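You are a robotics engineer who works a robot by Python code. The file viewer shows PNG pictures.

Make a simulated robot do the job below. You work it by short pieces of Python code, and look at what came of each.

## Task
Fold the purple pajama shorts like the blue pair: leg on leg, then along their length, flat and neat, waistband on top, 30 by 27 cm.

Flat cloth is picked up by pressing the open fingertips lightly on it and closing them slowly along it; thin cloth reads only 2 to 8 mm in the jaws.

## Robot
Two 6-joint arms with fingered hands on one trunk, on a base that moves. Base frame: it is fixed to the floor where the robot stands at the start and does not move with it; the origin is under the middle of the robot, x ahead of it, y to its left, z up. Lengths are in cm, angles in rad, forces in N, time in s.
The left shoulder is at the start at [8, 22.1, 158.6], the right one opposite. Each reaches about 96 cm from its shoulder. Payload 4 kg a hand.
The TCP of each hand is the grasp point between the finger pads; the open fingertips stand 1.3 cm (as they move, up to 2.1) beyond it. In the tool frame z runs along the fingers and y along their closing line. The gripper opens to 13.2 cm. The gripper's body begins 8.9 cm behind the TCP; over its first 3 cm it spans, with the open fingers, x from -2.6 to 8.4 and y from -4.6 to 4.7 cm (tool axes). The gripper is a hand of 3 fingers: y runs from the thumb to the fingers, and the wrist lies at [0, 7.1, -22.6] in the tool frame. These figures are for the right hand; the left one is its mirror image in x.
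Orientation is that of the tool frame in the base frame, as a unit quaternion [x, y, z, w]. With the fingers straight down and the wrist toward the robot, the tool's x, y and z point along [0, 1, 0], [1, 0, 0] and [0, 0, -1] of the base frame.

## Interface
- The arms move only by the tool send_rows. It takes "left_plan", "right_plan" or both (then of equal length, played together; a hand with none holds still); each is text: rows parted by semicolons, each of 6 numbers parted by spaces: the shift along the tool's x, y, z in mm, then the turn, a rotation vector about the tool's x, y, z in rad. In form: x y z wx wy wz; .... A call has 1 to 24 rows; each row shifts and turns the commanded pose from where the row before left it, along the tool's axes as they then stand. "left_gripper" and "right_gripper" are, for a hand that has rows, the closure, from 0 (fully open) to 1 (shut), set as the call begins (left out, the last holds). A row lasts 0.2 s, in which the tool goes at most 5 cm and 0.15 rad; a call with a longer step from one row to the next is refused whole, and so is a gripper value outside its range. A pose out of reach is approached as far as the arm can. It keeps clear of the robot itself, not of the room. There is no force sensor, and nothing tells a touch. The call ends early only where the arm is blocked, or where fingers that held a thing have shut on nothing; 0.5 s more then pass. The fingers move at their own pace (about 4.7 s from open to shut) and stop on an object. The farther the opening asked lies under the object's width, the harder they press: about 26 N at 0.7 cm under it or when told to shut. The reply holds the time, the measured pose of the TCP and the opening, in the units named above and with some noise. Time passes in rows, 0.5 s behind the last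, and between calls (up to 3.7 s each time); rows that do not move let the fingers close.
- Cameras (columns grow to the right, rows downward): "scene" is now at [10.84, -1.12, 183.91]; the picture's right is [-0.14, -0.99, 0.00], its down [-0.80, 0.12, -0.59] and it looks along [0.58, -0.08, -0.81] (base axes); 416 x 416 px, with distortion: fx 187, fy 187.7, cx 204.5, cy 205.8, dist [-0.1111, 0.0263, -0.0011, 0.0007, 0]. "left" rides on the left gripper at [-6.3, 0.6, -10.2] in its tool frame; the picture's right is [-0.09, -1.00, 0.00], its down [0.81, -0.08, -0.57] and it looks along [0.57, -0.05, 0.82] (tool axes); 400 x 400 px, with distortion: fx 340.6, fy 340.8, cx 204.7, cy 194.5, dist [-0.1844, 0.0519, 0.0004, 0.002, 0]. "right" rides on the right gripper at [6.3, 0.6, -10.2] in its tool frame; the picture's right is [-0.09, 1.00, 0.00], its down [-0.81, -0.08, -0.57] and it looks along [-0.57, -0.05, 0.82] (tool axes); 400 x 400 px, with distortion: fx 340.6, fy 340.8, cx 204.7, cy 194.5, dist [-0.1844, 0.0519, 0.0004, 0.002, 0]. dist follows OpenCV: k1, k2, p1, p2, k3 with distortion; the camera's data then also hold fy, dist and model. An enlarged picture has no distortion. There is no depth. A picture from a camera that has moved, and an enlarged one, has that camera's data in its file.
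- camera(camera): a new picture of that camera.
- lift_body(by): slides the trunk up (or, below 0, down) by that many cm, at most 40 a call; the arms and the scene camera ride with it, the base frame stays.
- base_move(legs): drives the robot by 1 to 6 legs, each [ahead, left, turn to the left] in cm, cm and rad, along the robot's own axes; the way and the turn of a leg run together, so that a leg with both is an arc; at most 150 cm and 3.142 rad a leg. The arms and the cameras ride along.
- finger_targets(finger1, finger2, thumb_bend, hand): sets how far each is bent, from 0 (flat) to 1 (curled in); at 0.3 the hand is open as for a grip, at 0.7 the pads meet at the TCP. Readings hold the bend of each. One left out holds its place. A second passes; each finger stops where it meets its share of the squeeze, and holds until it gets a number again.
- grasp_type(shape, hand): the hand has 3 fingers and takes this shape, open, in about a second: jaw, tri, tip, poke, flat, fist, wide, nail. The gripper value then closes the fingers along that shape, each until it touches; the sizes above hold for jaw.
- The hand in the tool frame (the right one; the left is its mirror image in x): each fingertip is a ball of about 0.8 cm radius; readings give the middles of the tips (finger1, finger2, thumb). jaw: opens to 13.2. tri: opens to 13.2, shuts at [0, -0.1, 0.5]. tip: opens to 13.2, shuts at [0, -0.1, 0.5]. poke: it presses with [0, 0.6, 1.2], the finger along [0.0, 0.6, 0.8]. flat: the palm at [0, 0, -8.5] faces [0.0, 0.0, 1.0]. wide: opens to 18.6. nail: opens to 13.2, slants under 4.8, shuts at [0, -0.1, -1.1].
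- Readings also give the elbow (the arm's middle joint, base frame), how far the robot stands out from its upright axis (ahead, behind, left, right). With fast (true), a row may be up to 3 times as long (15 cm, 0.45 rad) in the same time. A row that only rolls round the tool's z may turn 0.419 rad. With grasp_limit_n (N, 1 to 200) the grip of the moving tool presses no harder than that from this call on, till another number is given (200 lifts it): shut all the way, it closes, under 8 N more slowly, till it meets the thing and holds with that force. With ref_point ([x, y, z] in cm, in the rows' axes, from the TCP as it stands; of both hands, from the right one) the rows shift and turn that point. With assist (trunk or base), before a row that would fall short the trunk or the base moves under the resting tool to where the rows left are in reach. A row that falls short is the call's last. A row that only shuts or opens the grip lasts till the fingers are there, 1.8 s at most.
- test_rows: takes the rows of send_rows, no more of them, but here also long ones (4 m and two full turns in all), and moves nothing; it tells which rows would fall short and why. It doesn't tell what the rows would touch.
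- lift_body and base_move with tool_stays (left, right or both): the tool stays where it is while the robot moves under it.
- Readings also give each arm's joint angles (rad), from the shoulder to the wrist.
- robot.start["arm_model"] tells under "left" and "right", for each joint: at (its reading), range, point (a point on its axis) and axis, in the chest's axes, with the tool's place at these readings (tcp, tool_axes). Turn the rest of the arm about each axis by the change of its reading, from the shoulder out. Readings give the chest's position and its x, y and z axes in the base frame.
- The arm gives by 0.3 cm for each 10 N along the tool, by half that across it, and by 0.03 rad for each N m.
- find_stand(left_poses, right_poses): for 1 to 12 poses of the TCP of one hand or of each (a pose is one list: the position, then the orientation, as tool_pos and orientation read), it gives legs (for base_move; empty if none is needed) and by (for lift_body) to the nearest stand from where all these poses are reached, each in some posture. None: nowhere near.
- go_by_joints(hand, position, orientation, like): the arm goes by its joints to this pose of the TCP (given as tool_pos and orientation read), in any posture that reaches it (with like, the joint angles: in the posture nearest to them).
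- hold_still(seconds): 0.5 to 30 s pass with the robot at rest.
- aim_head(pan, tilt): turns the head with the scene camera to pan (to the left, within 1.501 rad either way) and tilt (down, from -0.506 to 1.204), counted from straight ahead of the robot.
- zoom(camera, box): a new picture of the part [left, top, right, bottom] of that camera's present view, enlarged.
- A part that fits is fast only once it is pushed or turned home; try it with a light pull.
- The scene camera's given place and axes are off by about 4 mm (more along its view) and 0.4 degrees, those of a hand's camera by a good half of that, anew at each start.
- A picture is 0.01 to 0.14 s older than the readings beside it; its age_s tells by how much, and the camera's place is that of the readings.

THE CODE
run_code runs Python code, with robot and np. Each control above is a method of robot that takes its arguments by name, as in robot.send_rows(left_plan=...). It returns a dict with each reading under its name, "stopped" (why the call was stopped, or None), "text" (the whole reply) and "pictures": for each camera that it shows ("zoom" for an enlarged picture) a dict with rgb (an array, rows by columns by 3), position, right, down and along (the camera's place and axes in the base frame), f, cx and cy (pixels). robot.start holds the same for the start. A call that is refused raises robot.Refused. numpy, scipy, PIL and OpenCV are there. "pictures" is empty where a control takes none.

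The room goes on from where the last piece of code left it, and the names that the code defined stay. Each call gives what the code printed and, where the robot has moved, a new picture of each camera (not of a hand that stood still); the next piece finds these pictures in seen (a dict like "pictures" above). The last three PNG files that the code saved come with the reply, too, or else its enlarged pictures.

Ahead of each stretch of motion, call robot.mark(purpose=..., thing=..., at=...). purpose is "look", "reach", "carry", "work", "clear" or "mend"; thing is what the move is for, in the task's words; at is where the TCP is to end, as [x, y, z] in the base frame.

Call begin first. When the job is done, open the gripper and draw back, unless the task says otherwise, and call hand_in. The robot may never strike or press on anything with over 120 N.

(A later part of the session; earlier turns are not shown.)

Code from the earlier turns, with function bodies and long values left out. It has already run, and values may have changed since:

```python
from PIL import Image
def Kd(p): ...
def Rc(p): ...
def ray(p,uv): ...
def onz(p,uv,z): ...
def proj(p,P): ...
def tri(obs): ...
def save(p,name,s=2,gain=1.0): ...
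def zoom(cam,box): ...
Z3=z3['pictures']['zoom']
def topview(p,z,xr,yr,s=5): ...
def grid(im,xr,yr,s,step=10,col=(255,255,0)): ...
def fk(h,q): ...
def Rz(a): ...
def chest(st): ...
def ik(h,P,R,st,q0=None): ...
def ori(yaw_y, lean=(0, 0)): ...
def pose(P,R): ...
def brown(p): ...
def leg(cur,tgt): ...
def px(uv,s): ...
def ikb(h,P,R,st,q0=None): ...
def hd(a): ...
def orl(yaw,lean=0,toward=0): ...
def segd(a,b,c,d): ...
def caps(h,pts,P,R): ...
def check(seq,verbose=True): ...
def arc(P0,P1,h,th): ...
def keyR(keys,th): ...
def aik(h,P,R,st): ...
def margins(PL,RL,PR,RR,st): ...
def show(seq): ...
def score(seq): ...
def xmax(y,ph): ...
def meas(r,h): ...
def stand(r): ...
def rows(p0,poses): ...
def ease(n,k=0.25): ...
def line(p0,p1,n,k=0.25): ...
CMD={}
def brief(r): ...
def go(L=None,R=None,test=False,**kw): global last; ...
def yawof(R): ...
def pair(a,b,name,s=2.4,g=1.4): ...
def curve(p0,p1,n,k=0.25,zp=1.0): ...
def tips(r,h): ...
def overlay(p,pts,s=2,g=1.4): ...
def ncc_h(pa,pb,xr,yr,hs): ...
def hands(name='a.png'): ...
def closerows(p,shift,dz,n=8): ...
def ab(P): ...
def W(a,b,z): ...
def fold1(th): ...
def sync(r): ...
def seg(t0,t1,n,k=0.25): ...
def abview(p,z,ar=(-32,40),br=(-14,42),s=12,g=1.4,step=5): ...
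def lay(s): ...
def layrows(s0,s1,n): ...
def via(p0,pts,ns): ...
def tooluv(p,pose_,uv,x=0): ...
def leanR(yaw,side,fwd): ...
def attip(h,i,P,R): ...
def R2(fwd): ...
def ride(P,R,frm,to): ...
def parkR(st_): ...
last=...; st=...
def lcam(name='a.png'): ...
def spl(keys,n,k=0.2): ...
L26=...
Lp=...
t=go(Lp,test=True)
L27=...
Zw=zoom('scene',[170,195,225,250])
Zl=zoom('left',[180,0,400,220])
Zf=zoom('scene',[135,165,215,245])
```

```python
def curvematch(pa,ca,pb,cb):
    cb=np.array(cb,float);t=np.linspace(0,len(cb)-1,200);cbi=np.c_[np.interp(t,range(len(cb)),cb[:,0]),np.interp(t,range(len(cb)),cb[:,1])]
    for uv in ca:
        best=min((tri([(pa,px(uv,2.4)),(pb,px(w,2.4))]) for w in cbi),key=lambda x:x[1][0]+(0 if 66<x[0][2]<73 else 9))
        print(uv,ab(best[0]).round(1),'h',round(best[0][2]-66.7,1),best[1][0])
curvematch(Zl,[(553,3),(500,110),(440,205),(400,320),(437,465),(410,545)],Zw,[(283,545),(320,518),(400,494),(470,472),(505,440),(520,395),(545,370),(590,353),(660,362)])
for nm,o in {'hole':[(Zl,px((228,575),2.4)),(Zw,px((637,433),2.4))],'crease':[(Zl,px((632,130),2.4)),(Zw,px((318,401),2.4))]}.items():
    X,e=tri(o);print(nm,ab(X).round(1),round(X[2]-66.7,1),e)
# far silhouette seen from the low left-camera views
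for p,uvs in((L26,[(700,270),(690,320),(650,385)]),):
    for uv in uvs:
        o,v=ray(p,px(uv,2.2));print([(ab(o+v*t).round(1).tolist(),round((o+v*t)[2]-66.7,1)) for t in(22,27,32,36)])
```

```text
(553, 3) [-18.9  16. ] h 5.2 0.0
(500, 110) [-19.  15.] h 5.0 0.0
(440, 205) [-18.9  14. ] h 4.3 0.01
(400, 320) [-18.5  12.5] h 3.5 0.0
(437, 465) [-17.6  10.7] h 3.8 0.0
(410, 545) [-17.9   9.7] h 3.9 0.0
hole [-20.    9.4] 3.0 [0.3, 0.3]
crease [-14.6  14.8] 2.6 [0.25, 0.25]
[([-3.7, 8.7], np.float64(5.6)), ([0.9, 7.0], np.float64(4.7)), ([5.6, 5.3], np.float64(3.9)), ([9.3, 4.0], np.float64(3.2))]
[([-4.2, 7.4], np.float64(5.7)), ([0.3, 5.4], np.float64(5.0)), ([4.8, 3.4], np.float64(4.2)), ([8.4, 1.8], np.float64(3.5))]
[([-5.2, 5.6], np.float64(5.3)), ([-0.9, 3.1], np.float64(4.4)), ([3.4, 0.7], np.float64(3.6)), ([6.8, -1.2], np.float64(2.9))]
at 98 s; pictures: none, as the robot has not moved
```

```python
robot.mark(purpose='work',thing='pat the fold of the purple pajama shorts flat',at=W(4.4,4.3,69.1).tolist())
keys=[(-25,9.9,75,28),(-16,8,77.5,30),(-5,5.5,77,18),(3.2,4.4,74.8,4),(4.4,4.3,72.6,0)]
Lp=spl(keys,12)
show([(*a,*CMD['right'],st) for a in Lp[::3]+[Lp[-1]]])
t=go(Lp,test=True)
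if 'every row is in reach' in t['text']:
    r=go(Lp,left_gripper=0.87);L28=lcam('c.png');Zs0=zoom('scene',[135,150,225,240])
    r=go(line(CMD['left'],(W(4.4,4.3,69.15),R2(0)),4));print(tips(last,'left').round(2));L29=lcam('a.png')
```

```text
L r33.0 j0.06 [-0.7 -0.   2.2 -1.4 -1.9 -2.1] [63.  7. 76.] |R r31.1 j0.16 [ 0.1  0.3  2.1  0.8 -1.9  1.7] [ 36. -30.  78.] gap 15 tr 5
L r33.0 j0.24 [-0.5  0.   2.2 -1.3 -1.8 -2.2] [64.  5. 76.] |R r31.1 j0.16 [ 0.1  0.3  2.1  0.8 -1.9  1.7] [ 36. -30.  78.] gap 21 tr 6
L r30.2 j0.34 [-0.2  0.2  2.1 -1.  -1.7 -2.3] [68.  2. 77.] |R r31.1 j0.16 [ 0.1  0.3  2.1  0.8 -1.9  1.7] [ 36. -30.  78.] gap 28 tr 7
L r23.2 j0.34 [ 0.1  0.4  1.9 -0.6 -1.7 -2.4] [75. -2. 79.] |R r31.1 j0.16 [ 0.1  0.3  2.1  0.8 -1.9  1.7] [ 36. -30.  78.] gap 36 tr 9
L r20.0 j0.37 [ 0.2  0.4  1.7 -0.5 -1.6 -2.4] [77. -2. 80.] |R r31.1 j0.16 [ 0.1  0.3  2.1  0.8 -1.9  1.7] [ 36. -30.  78.] gap 38 tr 9
every row is in reach
left fingertips at the last pose, as now bent (base frame): [[105.4, -19.1, 71.9], [105.8, -21.4, 71.9], [110.3, -19.4, 72.0]]
t 101.0 stopped None stand (40.85, 1.91, -0.879, 113.08)
  left [107.97 -19.81  72.39] err [ 0.14  0.05 -0.21] [ 0.002 -0.001  0.   ] open 1.78 [[-1.16, 1.55, 0.51], [1.17, 1.72, 0.53], [-0.02, -1.78, 0.45]] [0.65, 0.65, 0.64] [0.195, 0.398, 0.0, 1.737, -0.517, -1.63, -2.438]
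  right [ 62.55 -56.56  81.77] err [-0.03 -0.05 -0.16] [ 0.002 -0.001 -0.001] open 4.48 [[1.12, 3.11, 0.45], [-1.16, 2.96, 0.56], [0.05, -3.27, 0.42]] [0.56, 0.57, 0.57] [0.141, 0.271, 0.0, 2.147, 0.805, -1.85, 1.688]
t 102.3 stopped None stand (40.85, 1.91, -0.879, 113.08)
  left [107.96 -19.79  69.03] err [ 0.13  0.07 -0.12] [ 0.004 -0.001  0.   ] open 1.78 [[-1.16, 1.55, 0.51], [1.23, 1.56, 0.53], [0.0, -1.74, 0.37]] [0.65, 0.65, 0.64] [0.195, 0.363, 0.0, 1.684, -0.517, -1.553, -2.395]
  right [ 62.54 -56.57  81.78] err [-0.04 -0.06 -0.15] [ 0.002 -0.001 -0.001] open 4.48 [[1.12, 3.11, 0.45], [-1.16, 2.96, 0.56], [0.05, -3.27, 0.42]] [0.56, 0.57, 0.57] [0.141, 0.271, 0.0, 2.145, 0.805, -1.85, 1.688]
[[106.22 -18.94  68.52]
 [106.66 -21.29  68.49]
 [109.67 -19.46  68.66]]
at 102 s; pictures: scene, left, c.png, a.png
```

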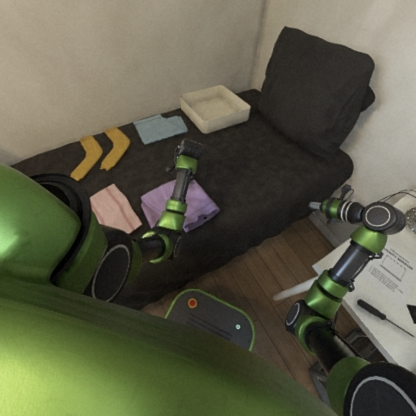

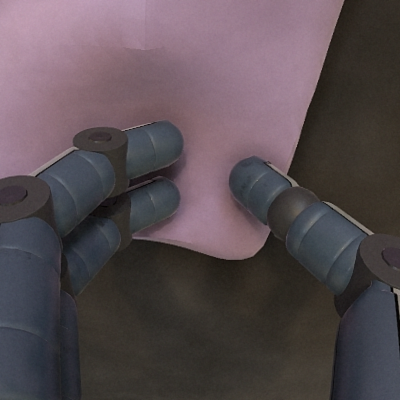

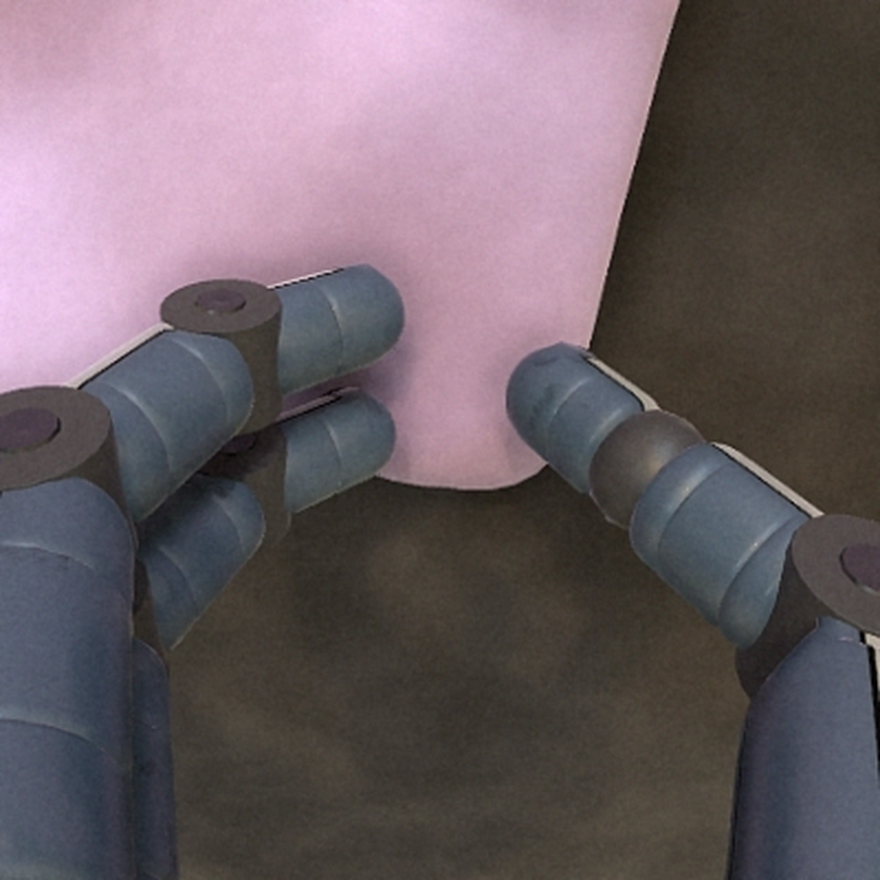

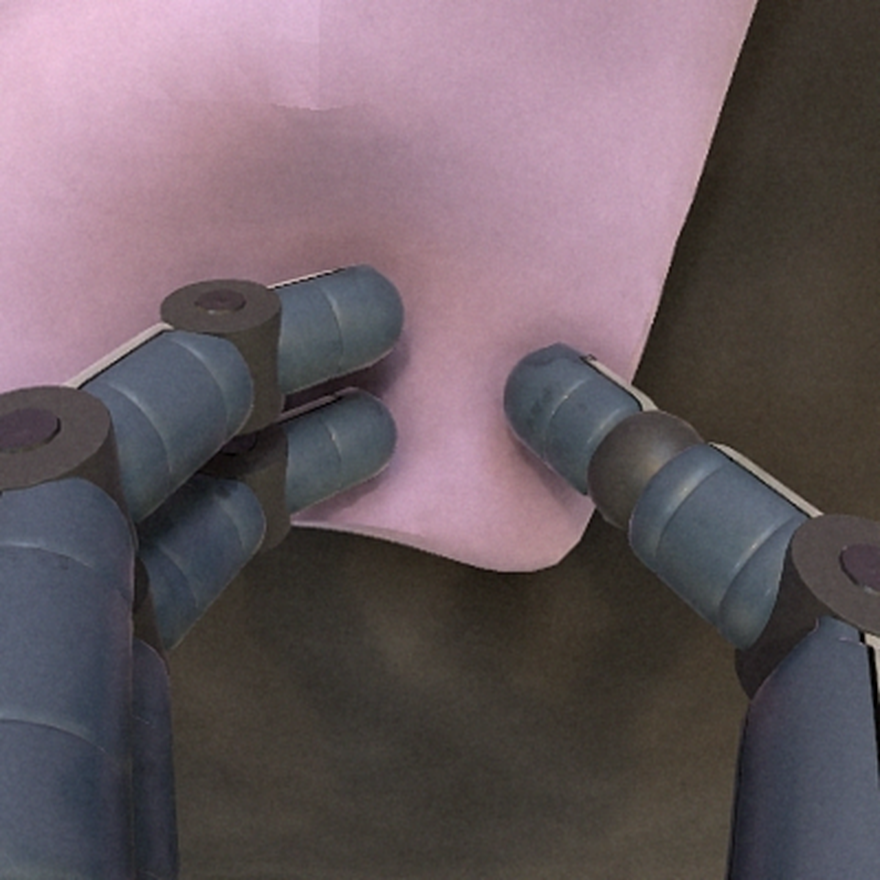

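```python
r=go(line(CMD['left'],(W(4.4,4.3,72.6),R2(0)),3));L30=lcam('a.png')
Zs1=zoom('scene',[135,150,225,240])
pair(L28,L30,'a.png',2,1.4);pair(Zs0,Zs1,'b.png',2,1.3)
```

```text
t 103.5 stopped None stand (40.85, 1.91, -0.879, 113.07)
  left [107.96 -19.78  72.38] err [ 0.13  0.08 -0.22] [ 0.004 -0.001  0.   ] open 1.62 [[-1.16, 1.55, 0.51], [1.23, 1.56, 0.53], [0.0, -1.79, 0.44]] [0.65, 0.65, 0.65] [0.195, 0.398, 0.0, 1.738, -0.518, -1.63, -2.438]
  right [ 62.56 -56.57  81.77] err [-0.02 -0.06 -0.16] [ 0.002 -0.001 -0.001] open 4.48 [[1.12, 3.11, 0.45], [-1.16, 2.96, 0.56], [0.05, -3.27, 0.42]] [0.56, 0.57, 0.57] [0.141, 0.271, 0.0, 2.145, 0.805, -1.85, 1.688]
at 104 s; pictures: scene, left, a.png, b.png
```

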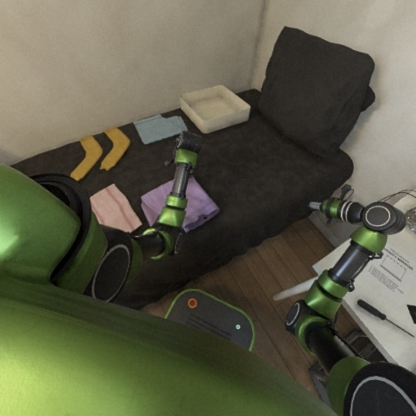

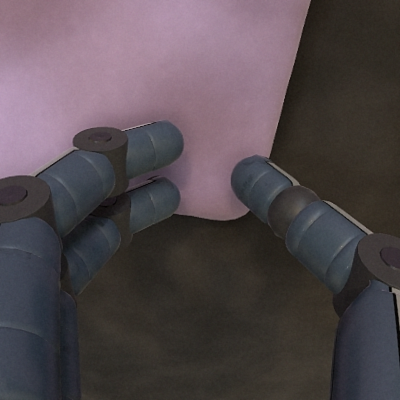

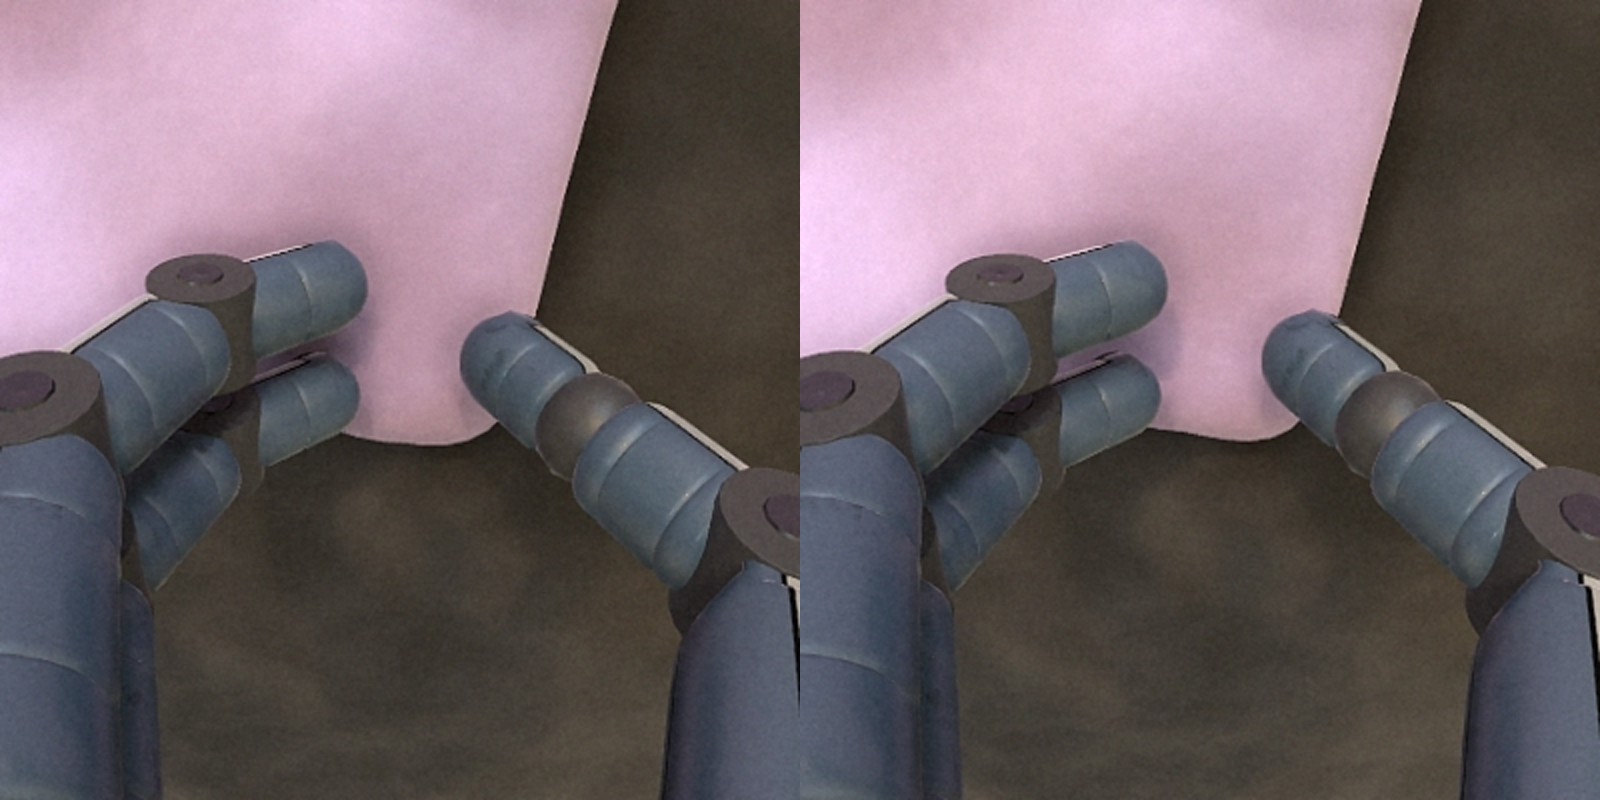

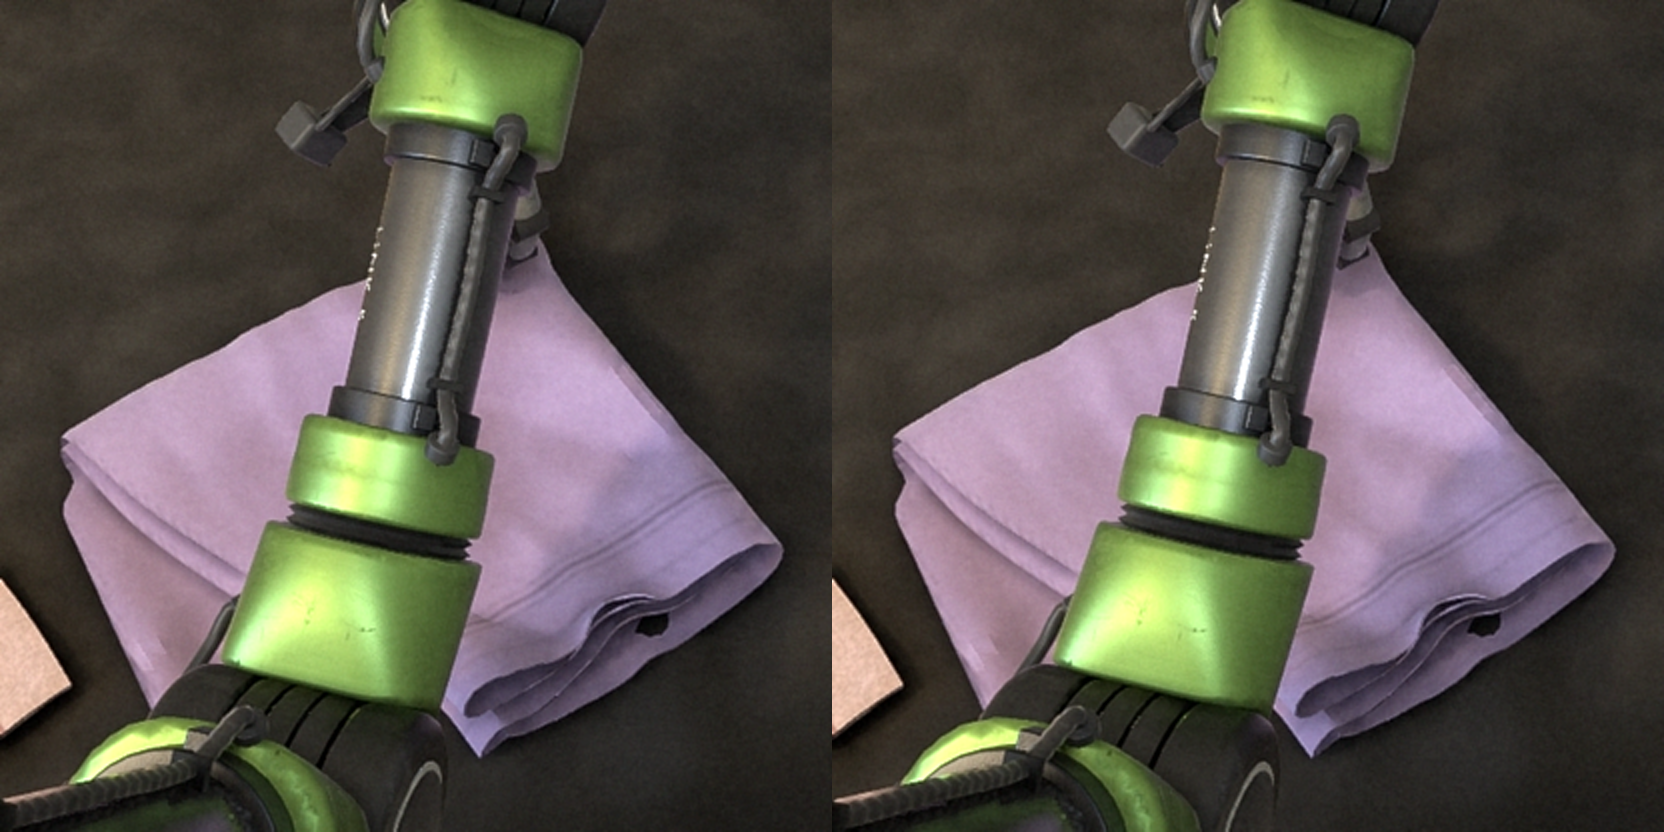

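```python
print('waist lowest edge',[ab(onz(L27,px(uv,2.2),66.85)).round(1).tolist() for uv in[(528,3),(502,160),(487,320),(483,440)]])
print('waist top edge',[ab(onz(L27,px(uv,2.2),68.5)).round(1).tolist() for uv in[(675,3),(612,140),(633,210),(562,330)]])
print('centre fold side',[ab(onz(L27,px(uv,2.2),68.0)).round(1).tolist() for uv in[(525,495),(590,485),(780,437),(875,408)]])
print('cross fold',[ab(onz(L30,px(uv,2),68.3)).round(1).tolist() for uv in[(620,3),(585,130),(545,300)]],'corner',ab(onz(L30,px((455,440),2),69.3)).round(1))
print('hem outer',ab(onz(Zf,px((256,877),2.4),66.9)).round(1),'fold outer',ab(onz(Zf,px((80,405),2.4),68.3)).round(1))
print('towel corner now',onz(Zf,px((92,738),2.4),67.3).round(1))
```

```text
waist lowest edge [[-19.0, 15.0], [-19.2, 11.0], [-19.0, 6.2], [-18.6, 1.7]]
waist top edge [[-15.8, 15.5], [-17.0, 12.0], [-15.8, 10.0], [-17.5, 6.5]]
centre fold side [[-17.3, -0.2], [-14.3, -0.7], [-3.2, -1.4], [4.5, -1.6]]
cross fold [[8.1, 10.2], [7.9, 7.6], [7.9, 3.5]] corner [ 6.1 -0.1]
hem outer [-12.9  30.2] fold outer [ 7.1 26.8]
towel corner now [93.1  6.  67.3]
at 104 s; pictures: none, as the robot has not moved
```

```python
robot.mark(purpose='clear',thing='purple pajama shorts',at=W(0,42,81).tolist())
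keys=[(4.4,4.3,72.6,0),(4,9,77.5,3),(2,24,80.5,8),(0,42,81,10)]
Lp=spl(keys,14)
show([(*a,*CMD['right'],st) for a in Lp[::4]+[Lp[-1]]])
t=go(Lp,test=True)
if 'every row is in reach' in t['text']:
    r=go(Lp,[CMD['right']]*len(Lp),left_gripper=0,right_gripper=0)
    L31=lcam('a.png');Zf=zoom('scene',[135,160,225,250]);save(Zf,'b.png',2.4,1.3)
    Image.fromarray(abview(Zf,68,(-26,16),(-8,38),20)).save('c.png')
```

```text
L r20.9 j0.35 [ 0.2  0.4  1.8 -0.5 -1.7 -2.5] [77. -1. 80.] |R r31.1 j0.16 [ 0.1  0.3  2.1  0.8 -1.9  1.7] [ 36. -30.  78.] gap 38 tr 9
L r31.6 j0.24 [ 0.3  0.3  2.2 -0.5 -1.8 -2.7] [75.  2. 78.] |R r31.1 j0.16 [ 0.1  0.3  2.1  0.8 -1.9  1.7] [ 36. -30.  78.] gap 38 tr 9
L r41.7 j0.08 [ 0.6  0.   2.5 -0.4 -1.7 -2.9] [68.  8. 76.] |R r31.1 j0.16 [ 0.1  0.3  2.1  0.8 -1.9  1.7] [ 36. -30.  78.] gap 38 tr 8
L r46.2 j-0.12 [ 1.  -0.1  2.6 -0.  -1.7 -3.1] [64. 10. 75.] |R r31.1 j0.16 [ 0.1  0.3  2.1  0.8 -1.9  1.7] [ 36. -30.  78.] gap 37 tr 7
L r46.3 j-0.14 [ 1.1 -0.1  2.6  0.  -1.7  3.1] [64. 10. 75.] |R r31.1 j0.16 [ 0.1  0.3  2.1  0.8 -1.9  1.7] [ 36. -30.  78.] gap 37 tr 6
left hand would fall short: row 11, 12, 13, 14 (row 11: joint 3, 6 at its end (1 is at the shoulder); short by 0.9 cm and 0.0 rad; no clear posture reaches the last pose from here; it does with the base -10.0 cm ahead and 0.0 to the left; it does with the tool turned by [-0.209, 0.14, -0.035] rad about the base axes; with assist the robot looks for a place from which the rows are in reach)
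left fingertips at the last pose, as now bent (base frame): [[94.9, 17.3, 80.1], [95.4, 14.9, 80.1], [98.4, 16.7, 80.7]]
at 104 s; pictures: scene
```

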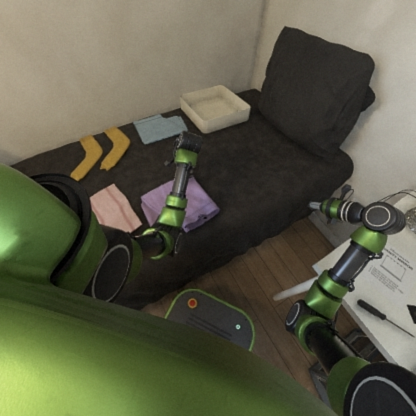

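```python
Lp=spl([(4.4,4.3,72.6,0),(5,9,77.5,0),(7,22,80.5,0),(9,38,81,0)],13)
Lp=[(P,leanR(-169.3+17*min(s,1),0,-2*s)) for (P,_),s in zip(Lp,ease(13,0.2))]
show([(*a,*CMD['right'],st) for a in Lp[::4]])
t=go(Lp,test=True)
if 'every row is in reach' in t['text']:
    robot.mark(purpose='clear',thing='purple pajama shorts',at=Lp[-1][0].tolist())
    r=go(Lp,[CMD['right']]*len(Lp),left_gripper=0,right_gripper=0)
    L31=lcam('a.png');Zf=zoom('scene',[135,160,225,250]);save(Zf,'b.png',2.4,1.3)
    Image.fromarray(abview(Zf,68,(-26,16),(-8,38),20)).save('c.png')
```

```text
L r20.7 j0.35 [ 0.2  0.4  1.8 -0.5 -1.7 -2.5] [77. -1. 80.] |R r31.1 j0.16 [ 0.1  0.3  2.1  0.8 -1.9  1.7] [ 36. -30.  78.] gap 38 tr 9
L r27.5 j0.15 [ 0.4  0.4  2.  -0.5 -1.9 -2.6] [78.  1. 80.] |R r31.1 j0.16 [ 0.1  0.3  2.1  0.8 -1.9  1.7] [ 36. -30.  78.] gap 40 tr 9
L r32.2 j0.11 [ 0.7  0.3  2.2 -0.4 -1.9 -2.8] [78.  7. 79.] |R r31.1 j0.16 [ 0.1  0.3  2.1  0.8 -1.9  1.7] [ 36. -30.  78.] gap 42 tr 9
L r33.4 j0.12 [ 0.9  0.3  2.2 -0.3 -1.9 -2.9] [77. 10. 78.] |R r31.1 j0.16 [ 0.1  0.3  2.1  0.8 -1.9  1.7] [ 36. -30.  78.] gap 43 tr 9
every row is in reach
left fingertips at the last pose, as now bent (base frame): [[104.2, 14.5, 80.4], [105.3, 12.3, 80.4], [107.8, 15.0, 80.3]]
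t 106.8 stopped None stand (40.85, 1.91, -0.879, 113.08)
  left [106.23  14.2   80.88] err [ 0.14  0.09 -0.12] [ 0.002 -0.003  0.001] open 13.12 [[-1.25, 7.37, 0.45], [1.23, 7.35, 0.54], [-0.04, -7.62, 0.39]] [0.3, 0.3, 0.31] [0.909, 0.293, 0.0, 2.222, -0.298, -1.885, -2.875]
  right [ 62.6  -56.54  81.78] err [ 0.02 -0.03 -0.15] [0. 0. 0.] open 13.2 [[1.21, 7.43, 0.47], [-1.18, 7.41, 0.62], [0.04, -7.61, 0.57]] [0.3, 0.3, 0.21] [0.141, 0.271, 0.0, 2.143, 0.803, -1.85, 1.688]
at 107 s; pictures: scene, right, left, a.png, b.png, c.png
```

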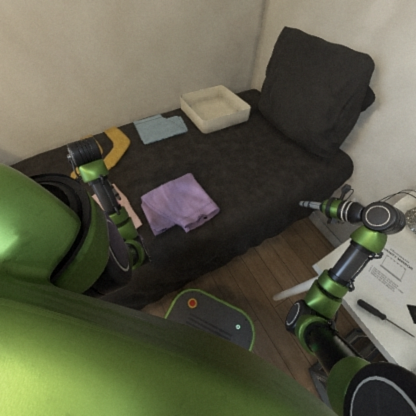

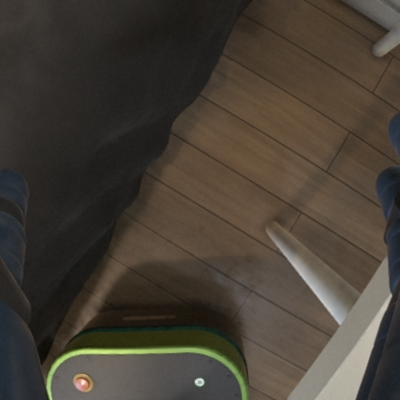

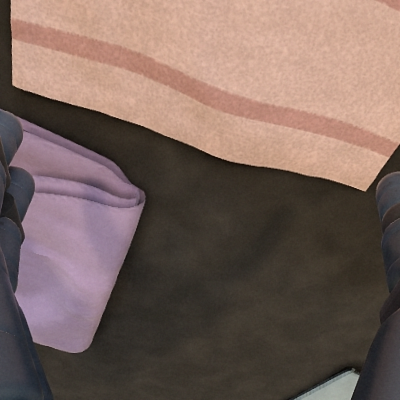

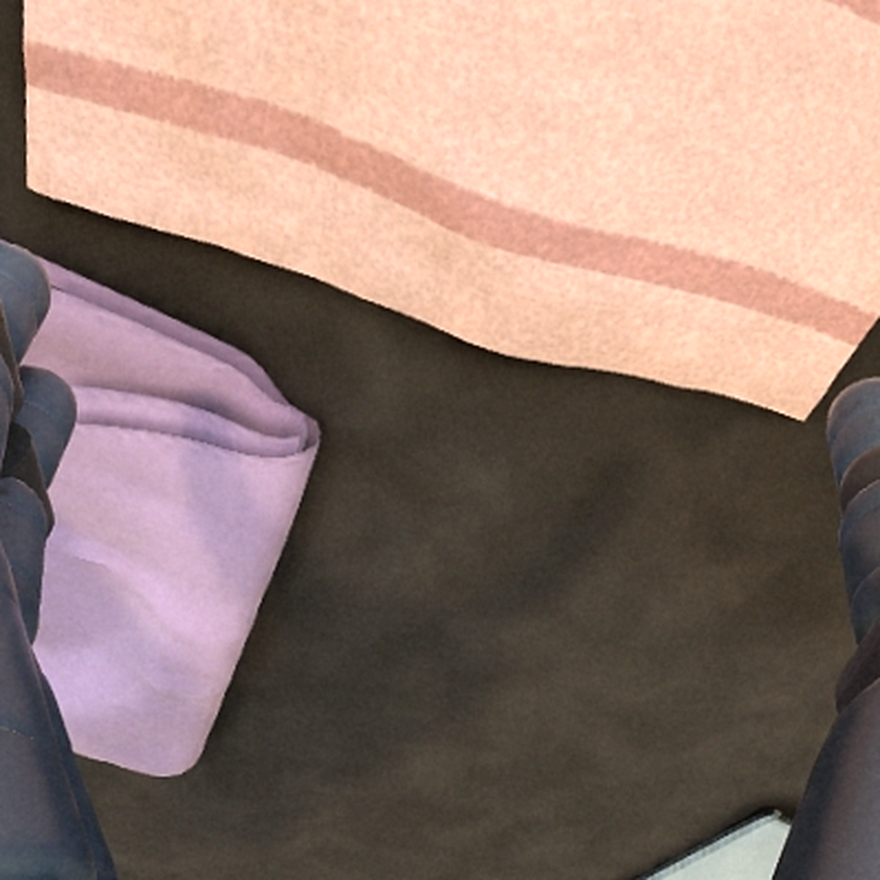

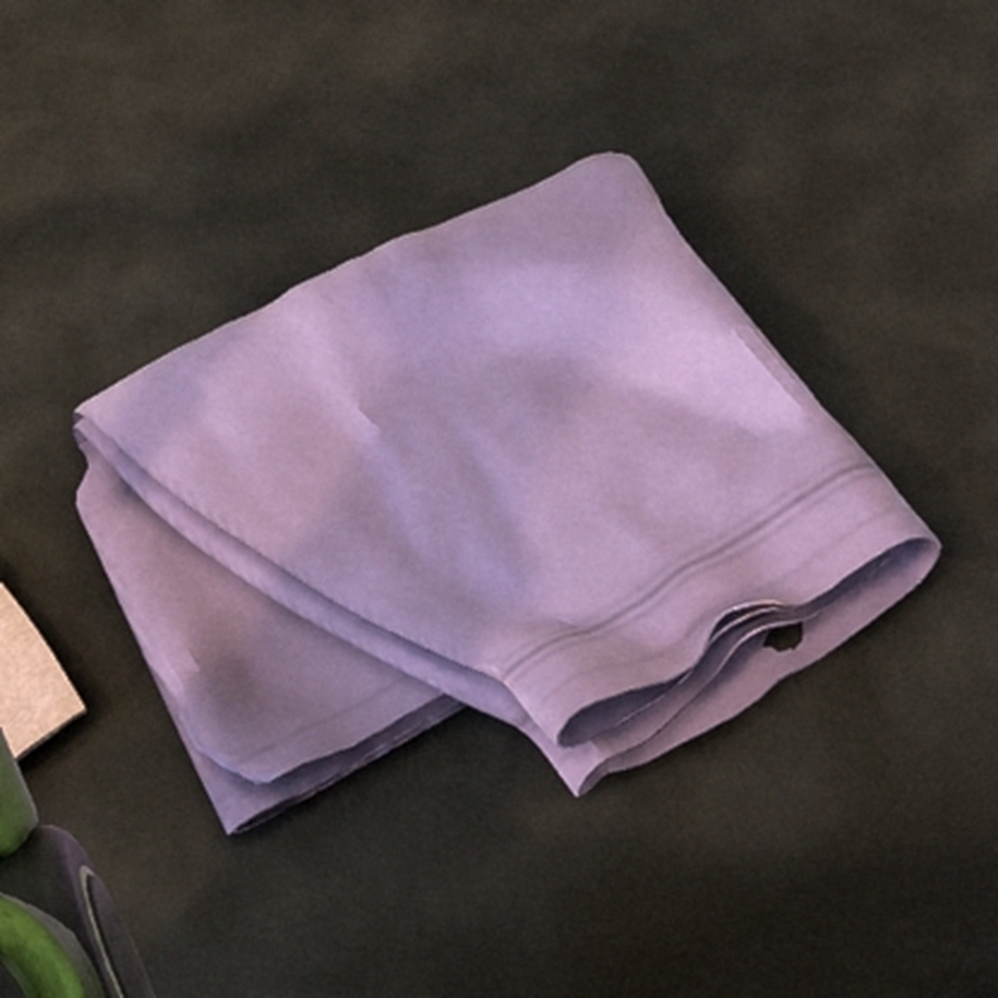

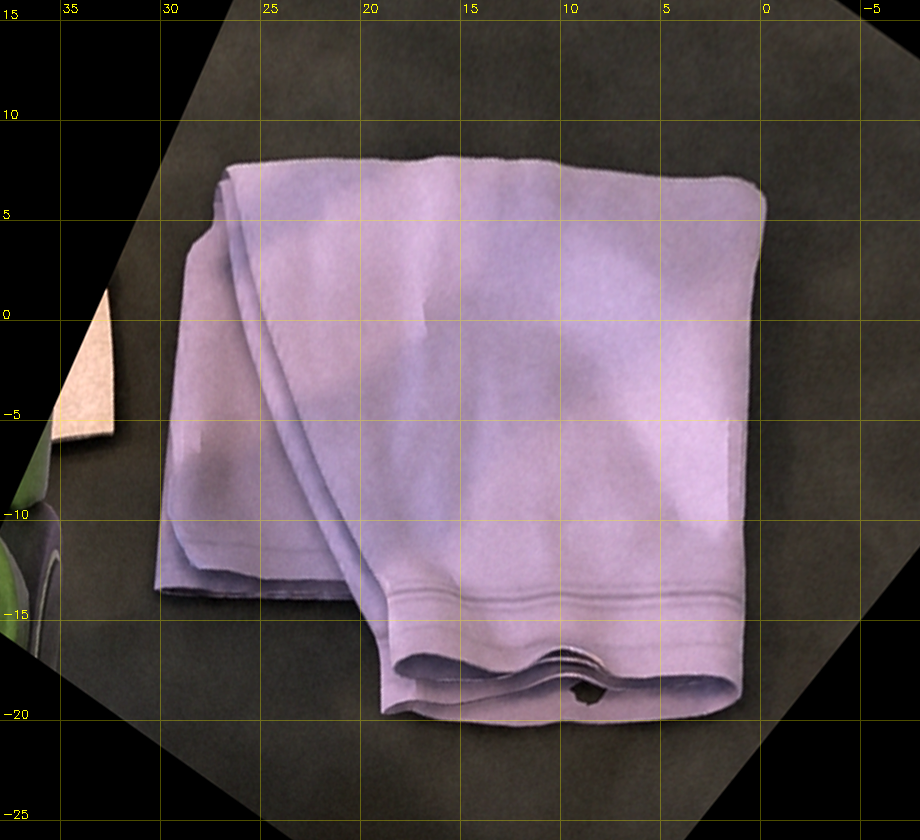

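```python
for nm,o in {'crotch corner':[(L31,px((175,772),2.2)),(Zf,px((615,153),2.4)),(L30,px((455,438),2))],'fold outer top':[(L31,px((305,452),2.2)),(Zf,px((95,420),2.4))],'towel':[(L31,px((28,188),2.2)),(Zf,px((86,712),2.4))]}.items():
    X,e=tri(o);print(nm,X.round(1),ab(X).round(1),'h',round(X[2]-66.7,1),e)
print('towel far',onz(L31,px((805,421),2.2),67.3).round(1),'blue',onz(L31,px((775,812),2.2),67.5).round(1))
Zall=zoom('scene',[70,60,290,280]);save(Zall,'a.png',2.4,1.3)
xr,yr=(70,185),(-85,65)
Image.fromarray(np.vstack([grid(topview(p,67,xr,yr,5),xr,yr,5) for p in(Z3,Zall)])).save('b.png')
```

```text
crotch corner [110.5 -23.7  68.7] [6.3 0.1] h 2.0 [0.29, 0.45, 0.46]
fold outer top [106.8   1.9  67.6] [ 7.4 25.9] h 0.9 [0.45, 0.45]
towel [93.5  5.8 66.9] [-4.9 32.1] h 0.2 [0.32, 0.32]
towel far [122.7  13.6  67.3] blue [145.3  -7.8  67.5]
at 107 s; pictures: a.png, b.png
```

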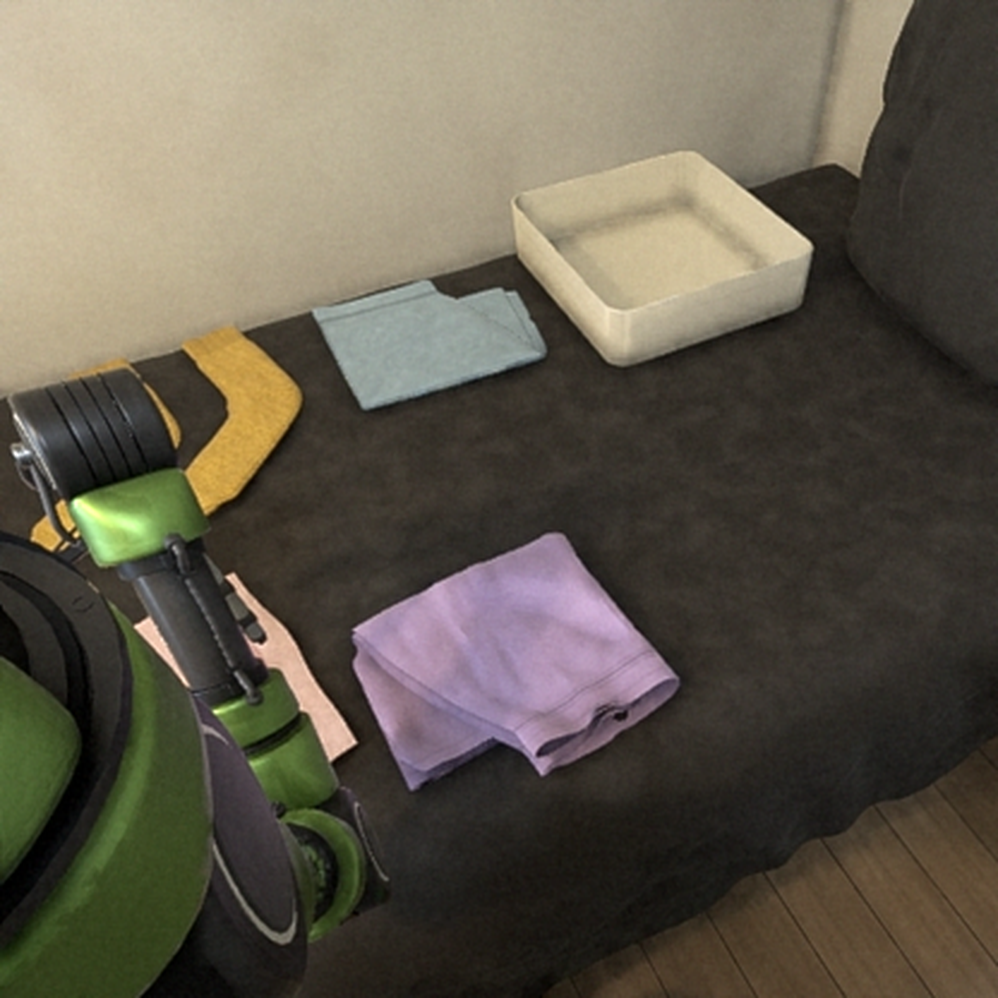

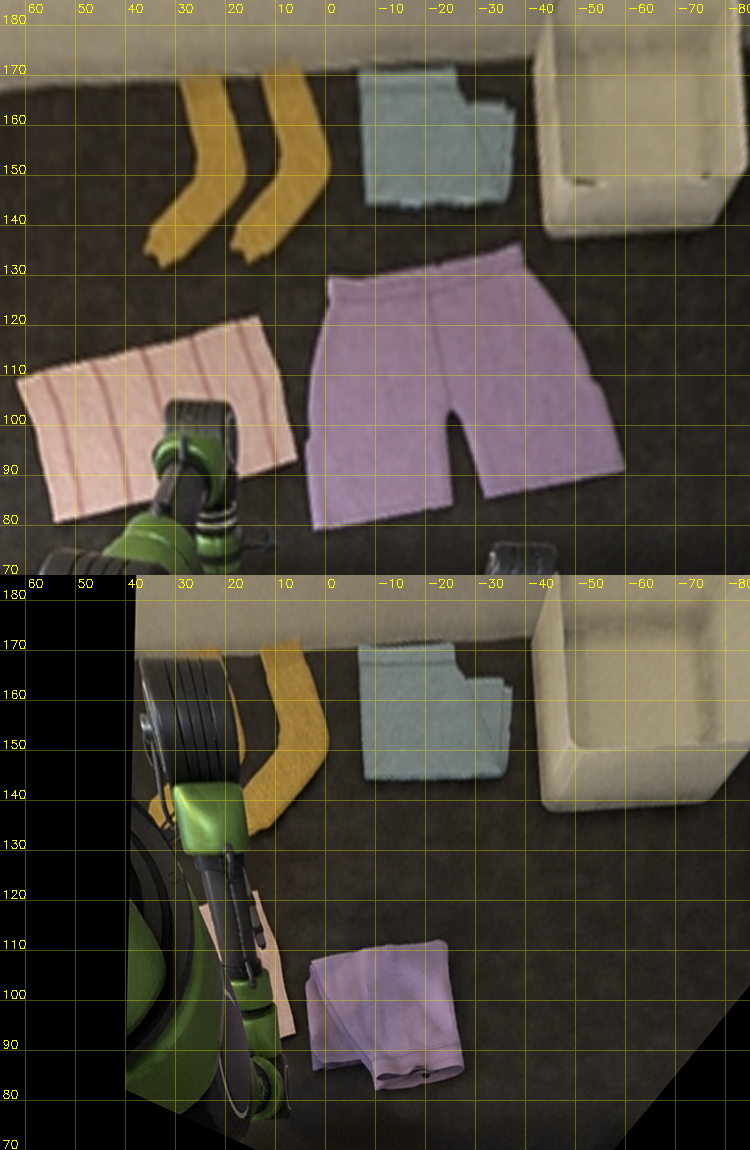

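Request:
hand_in()

```text
Handed in.
```

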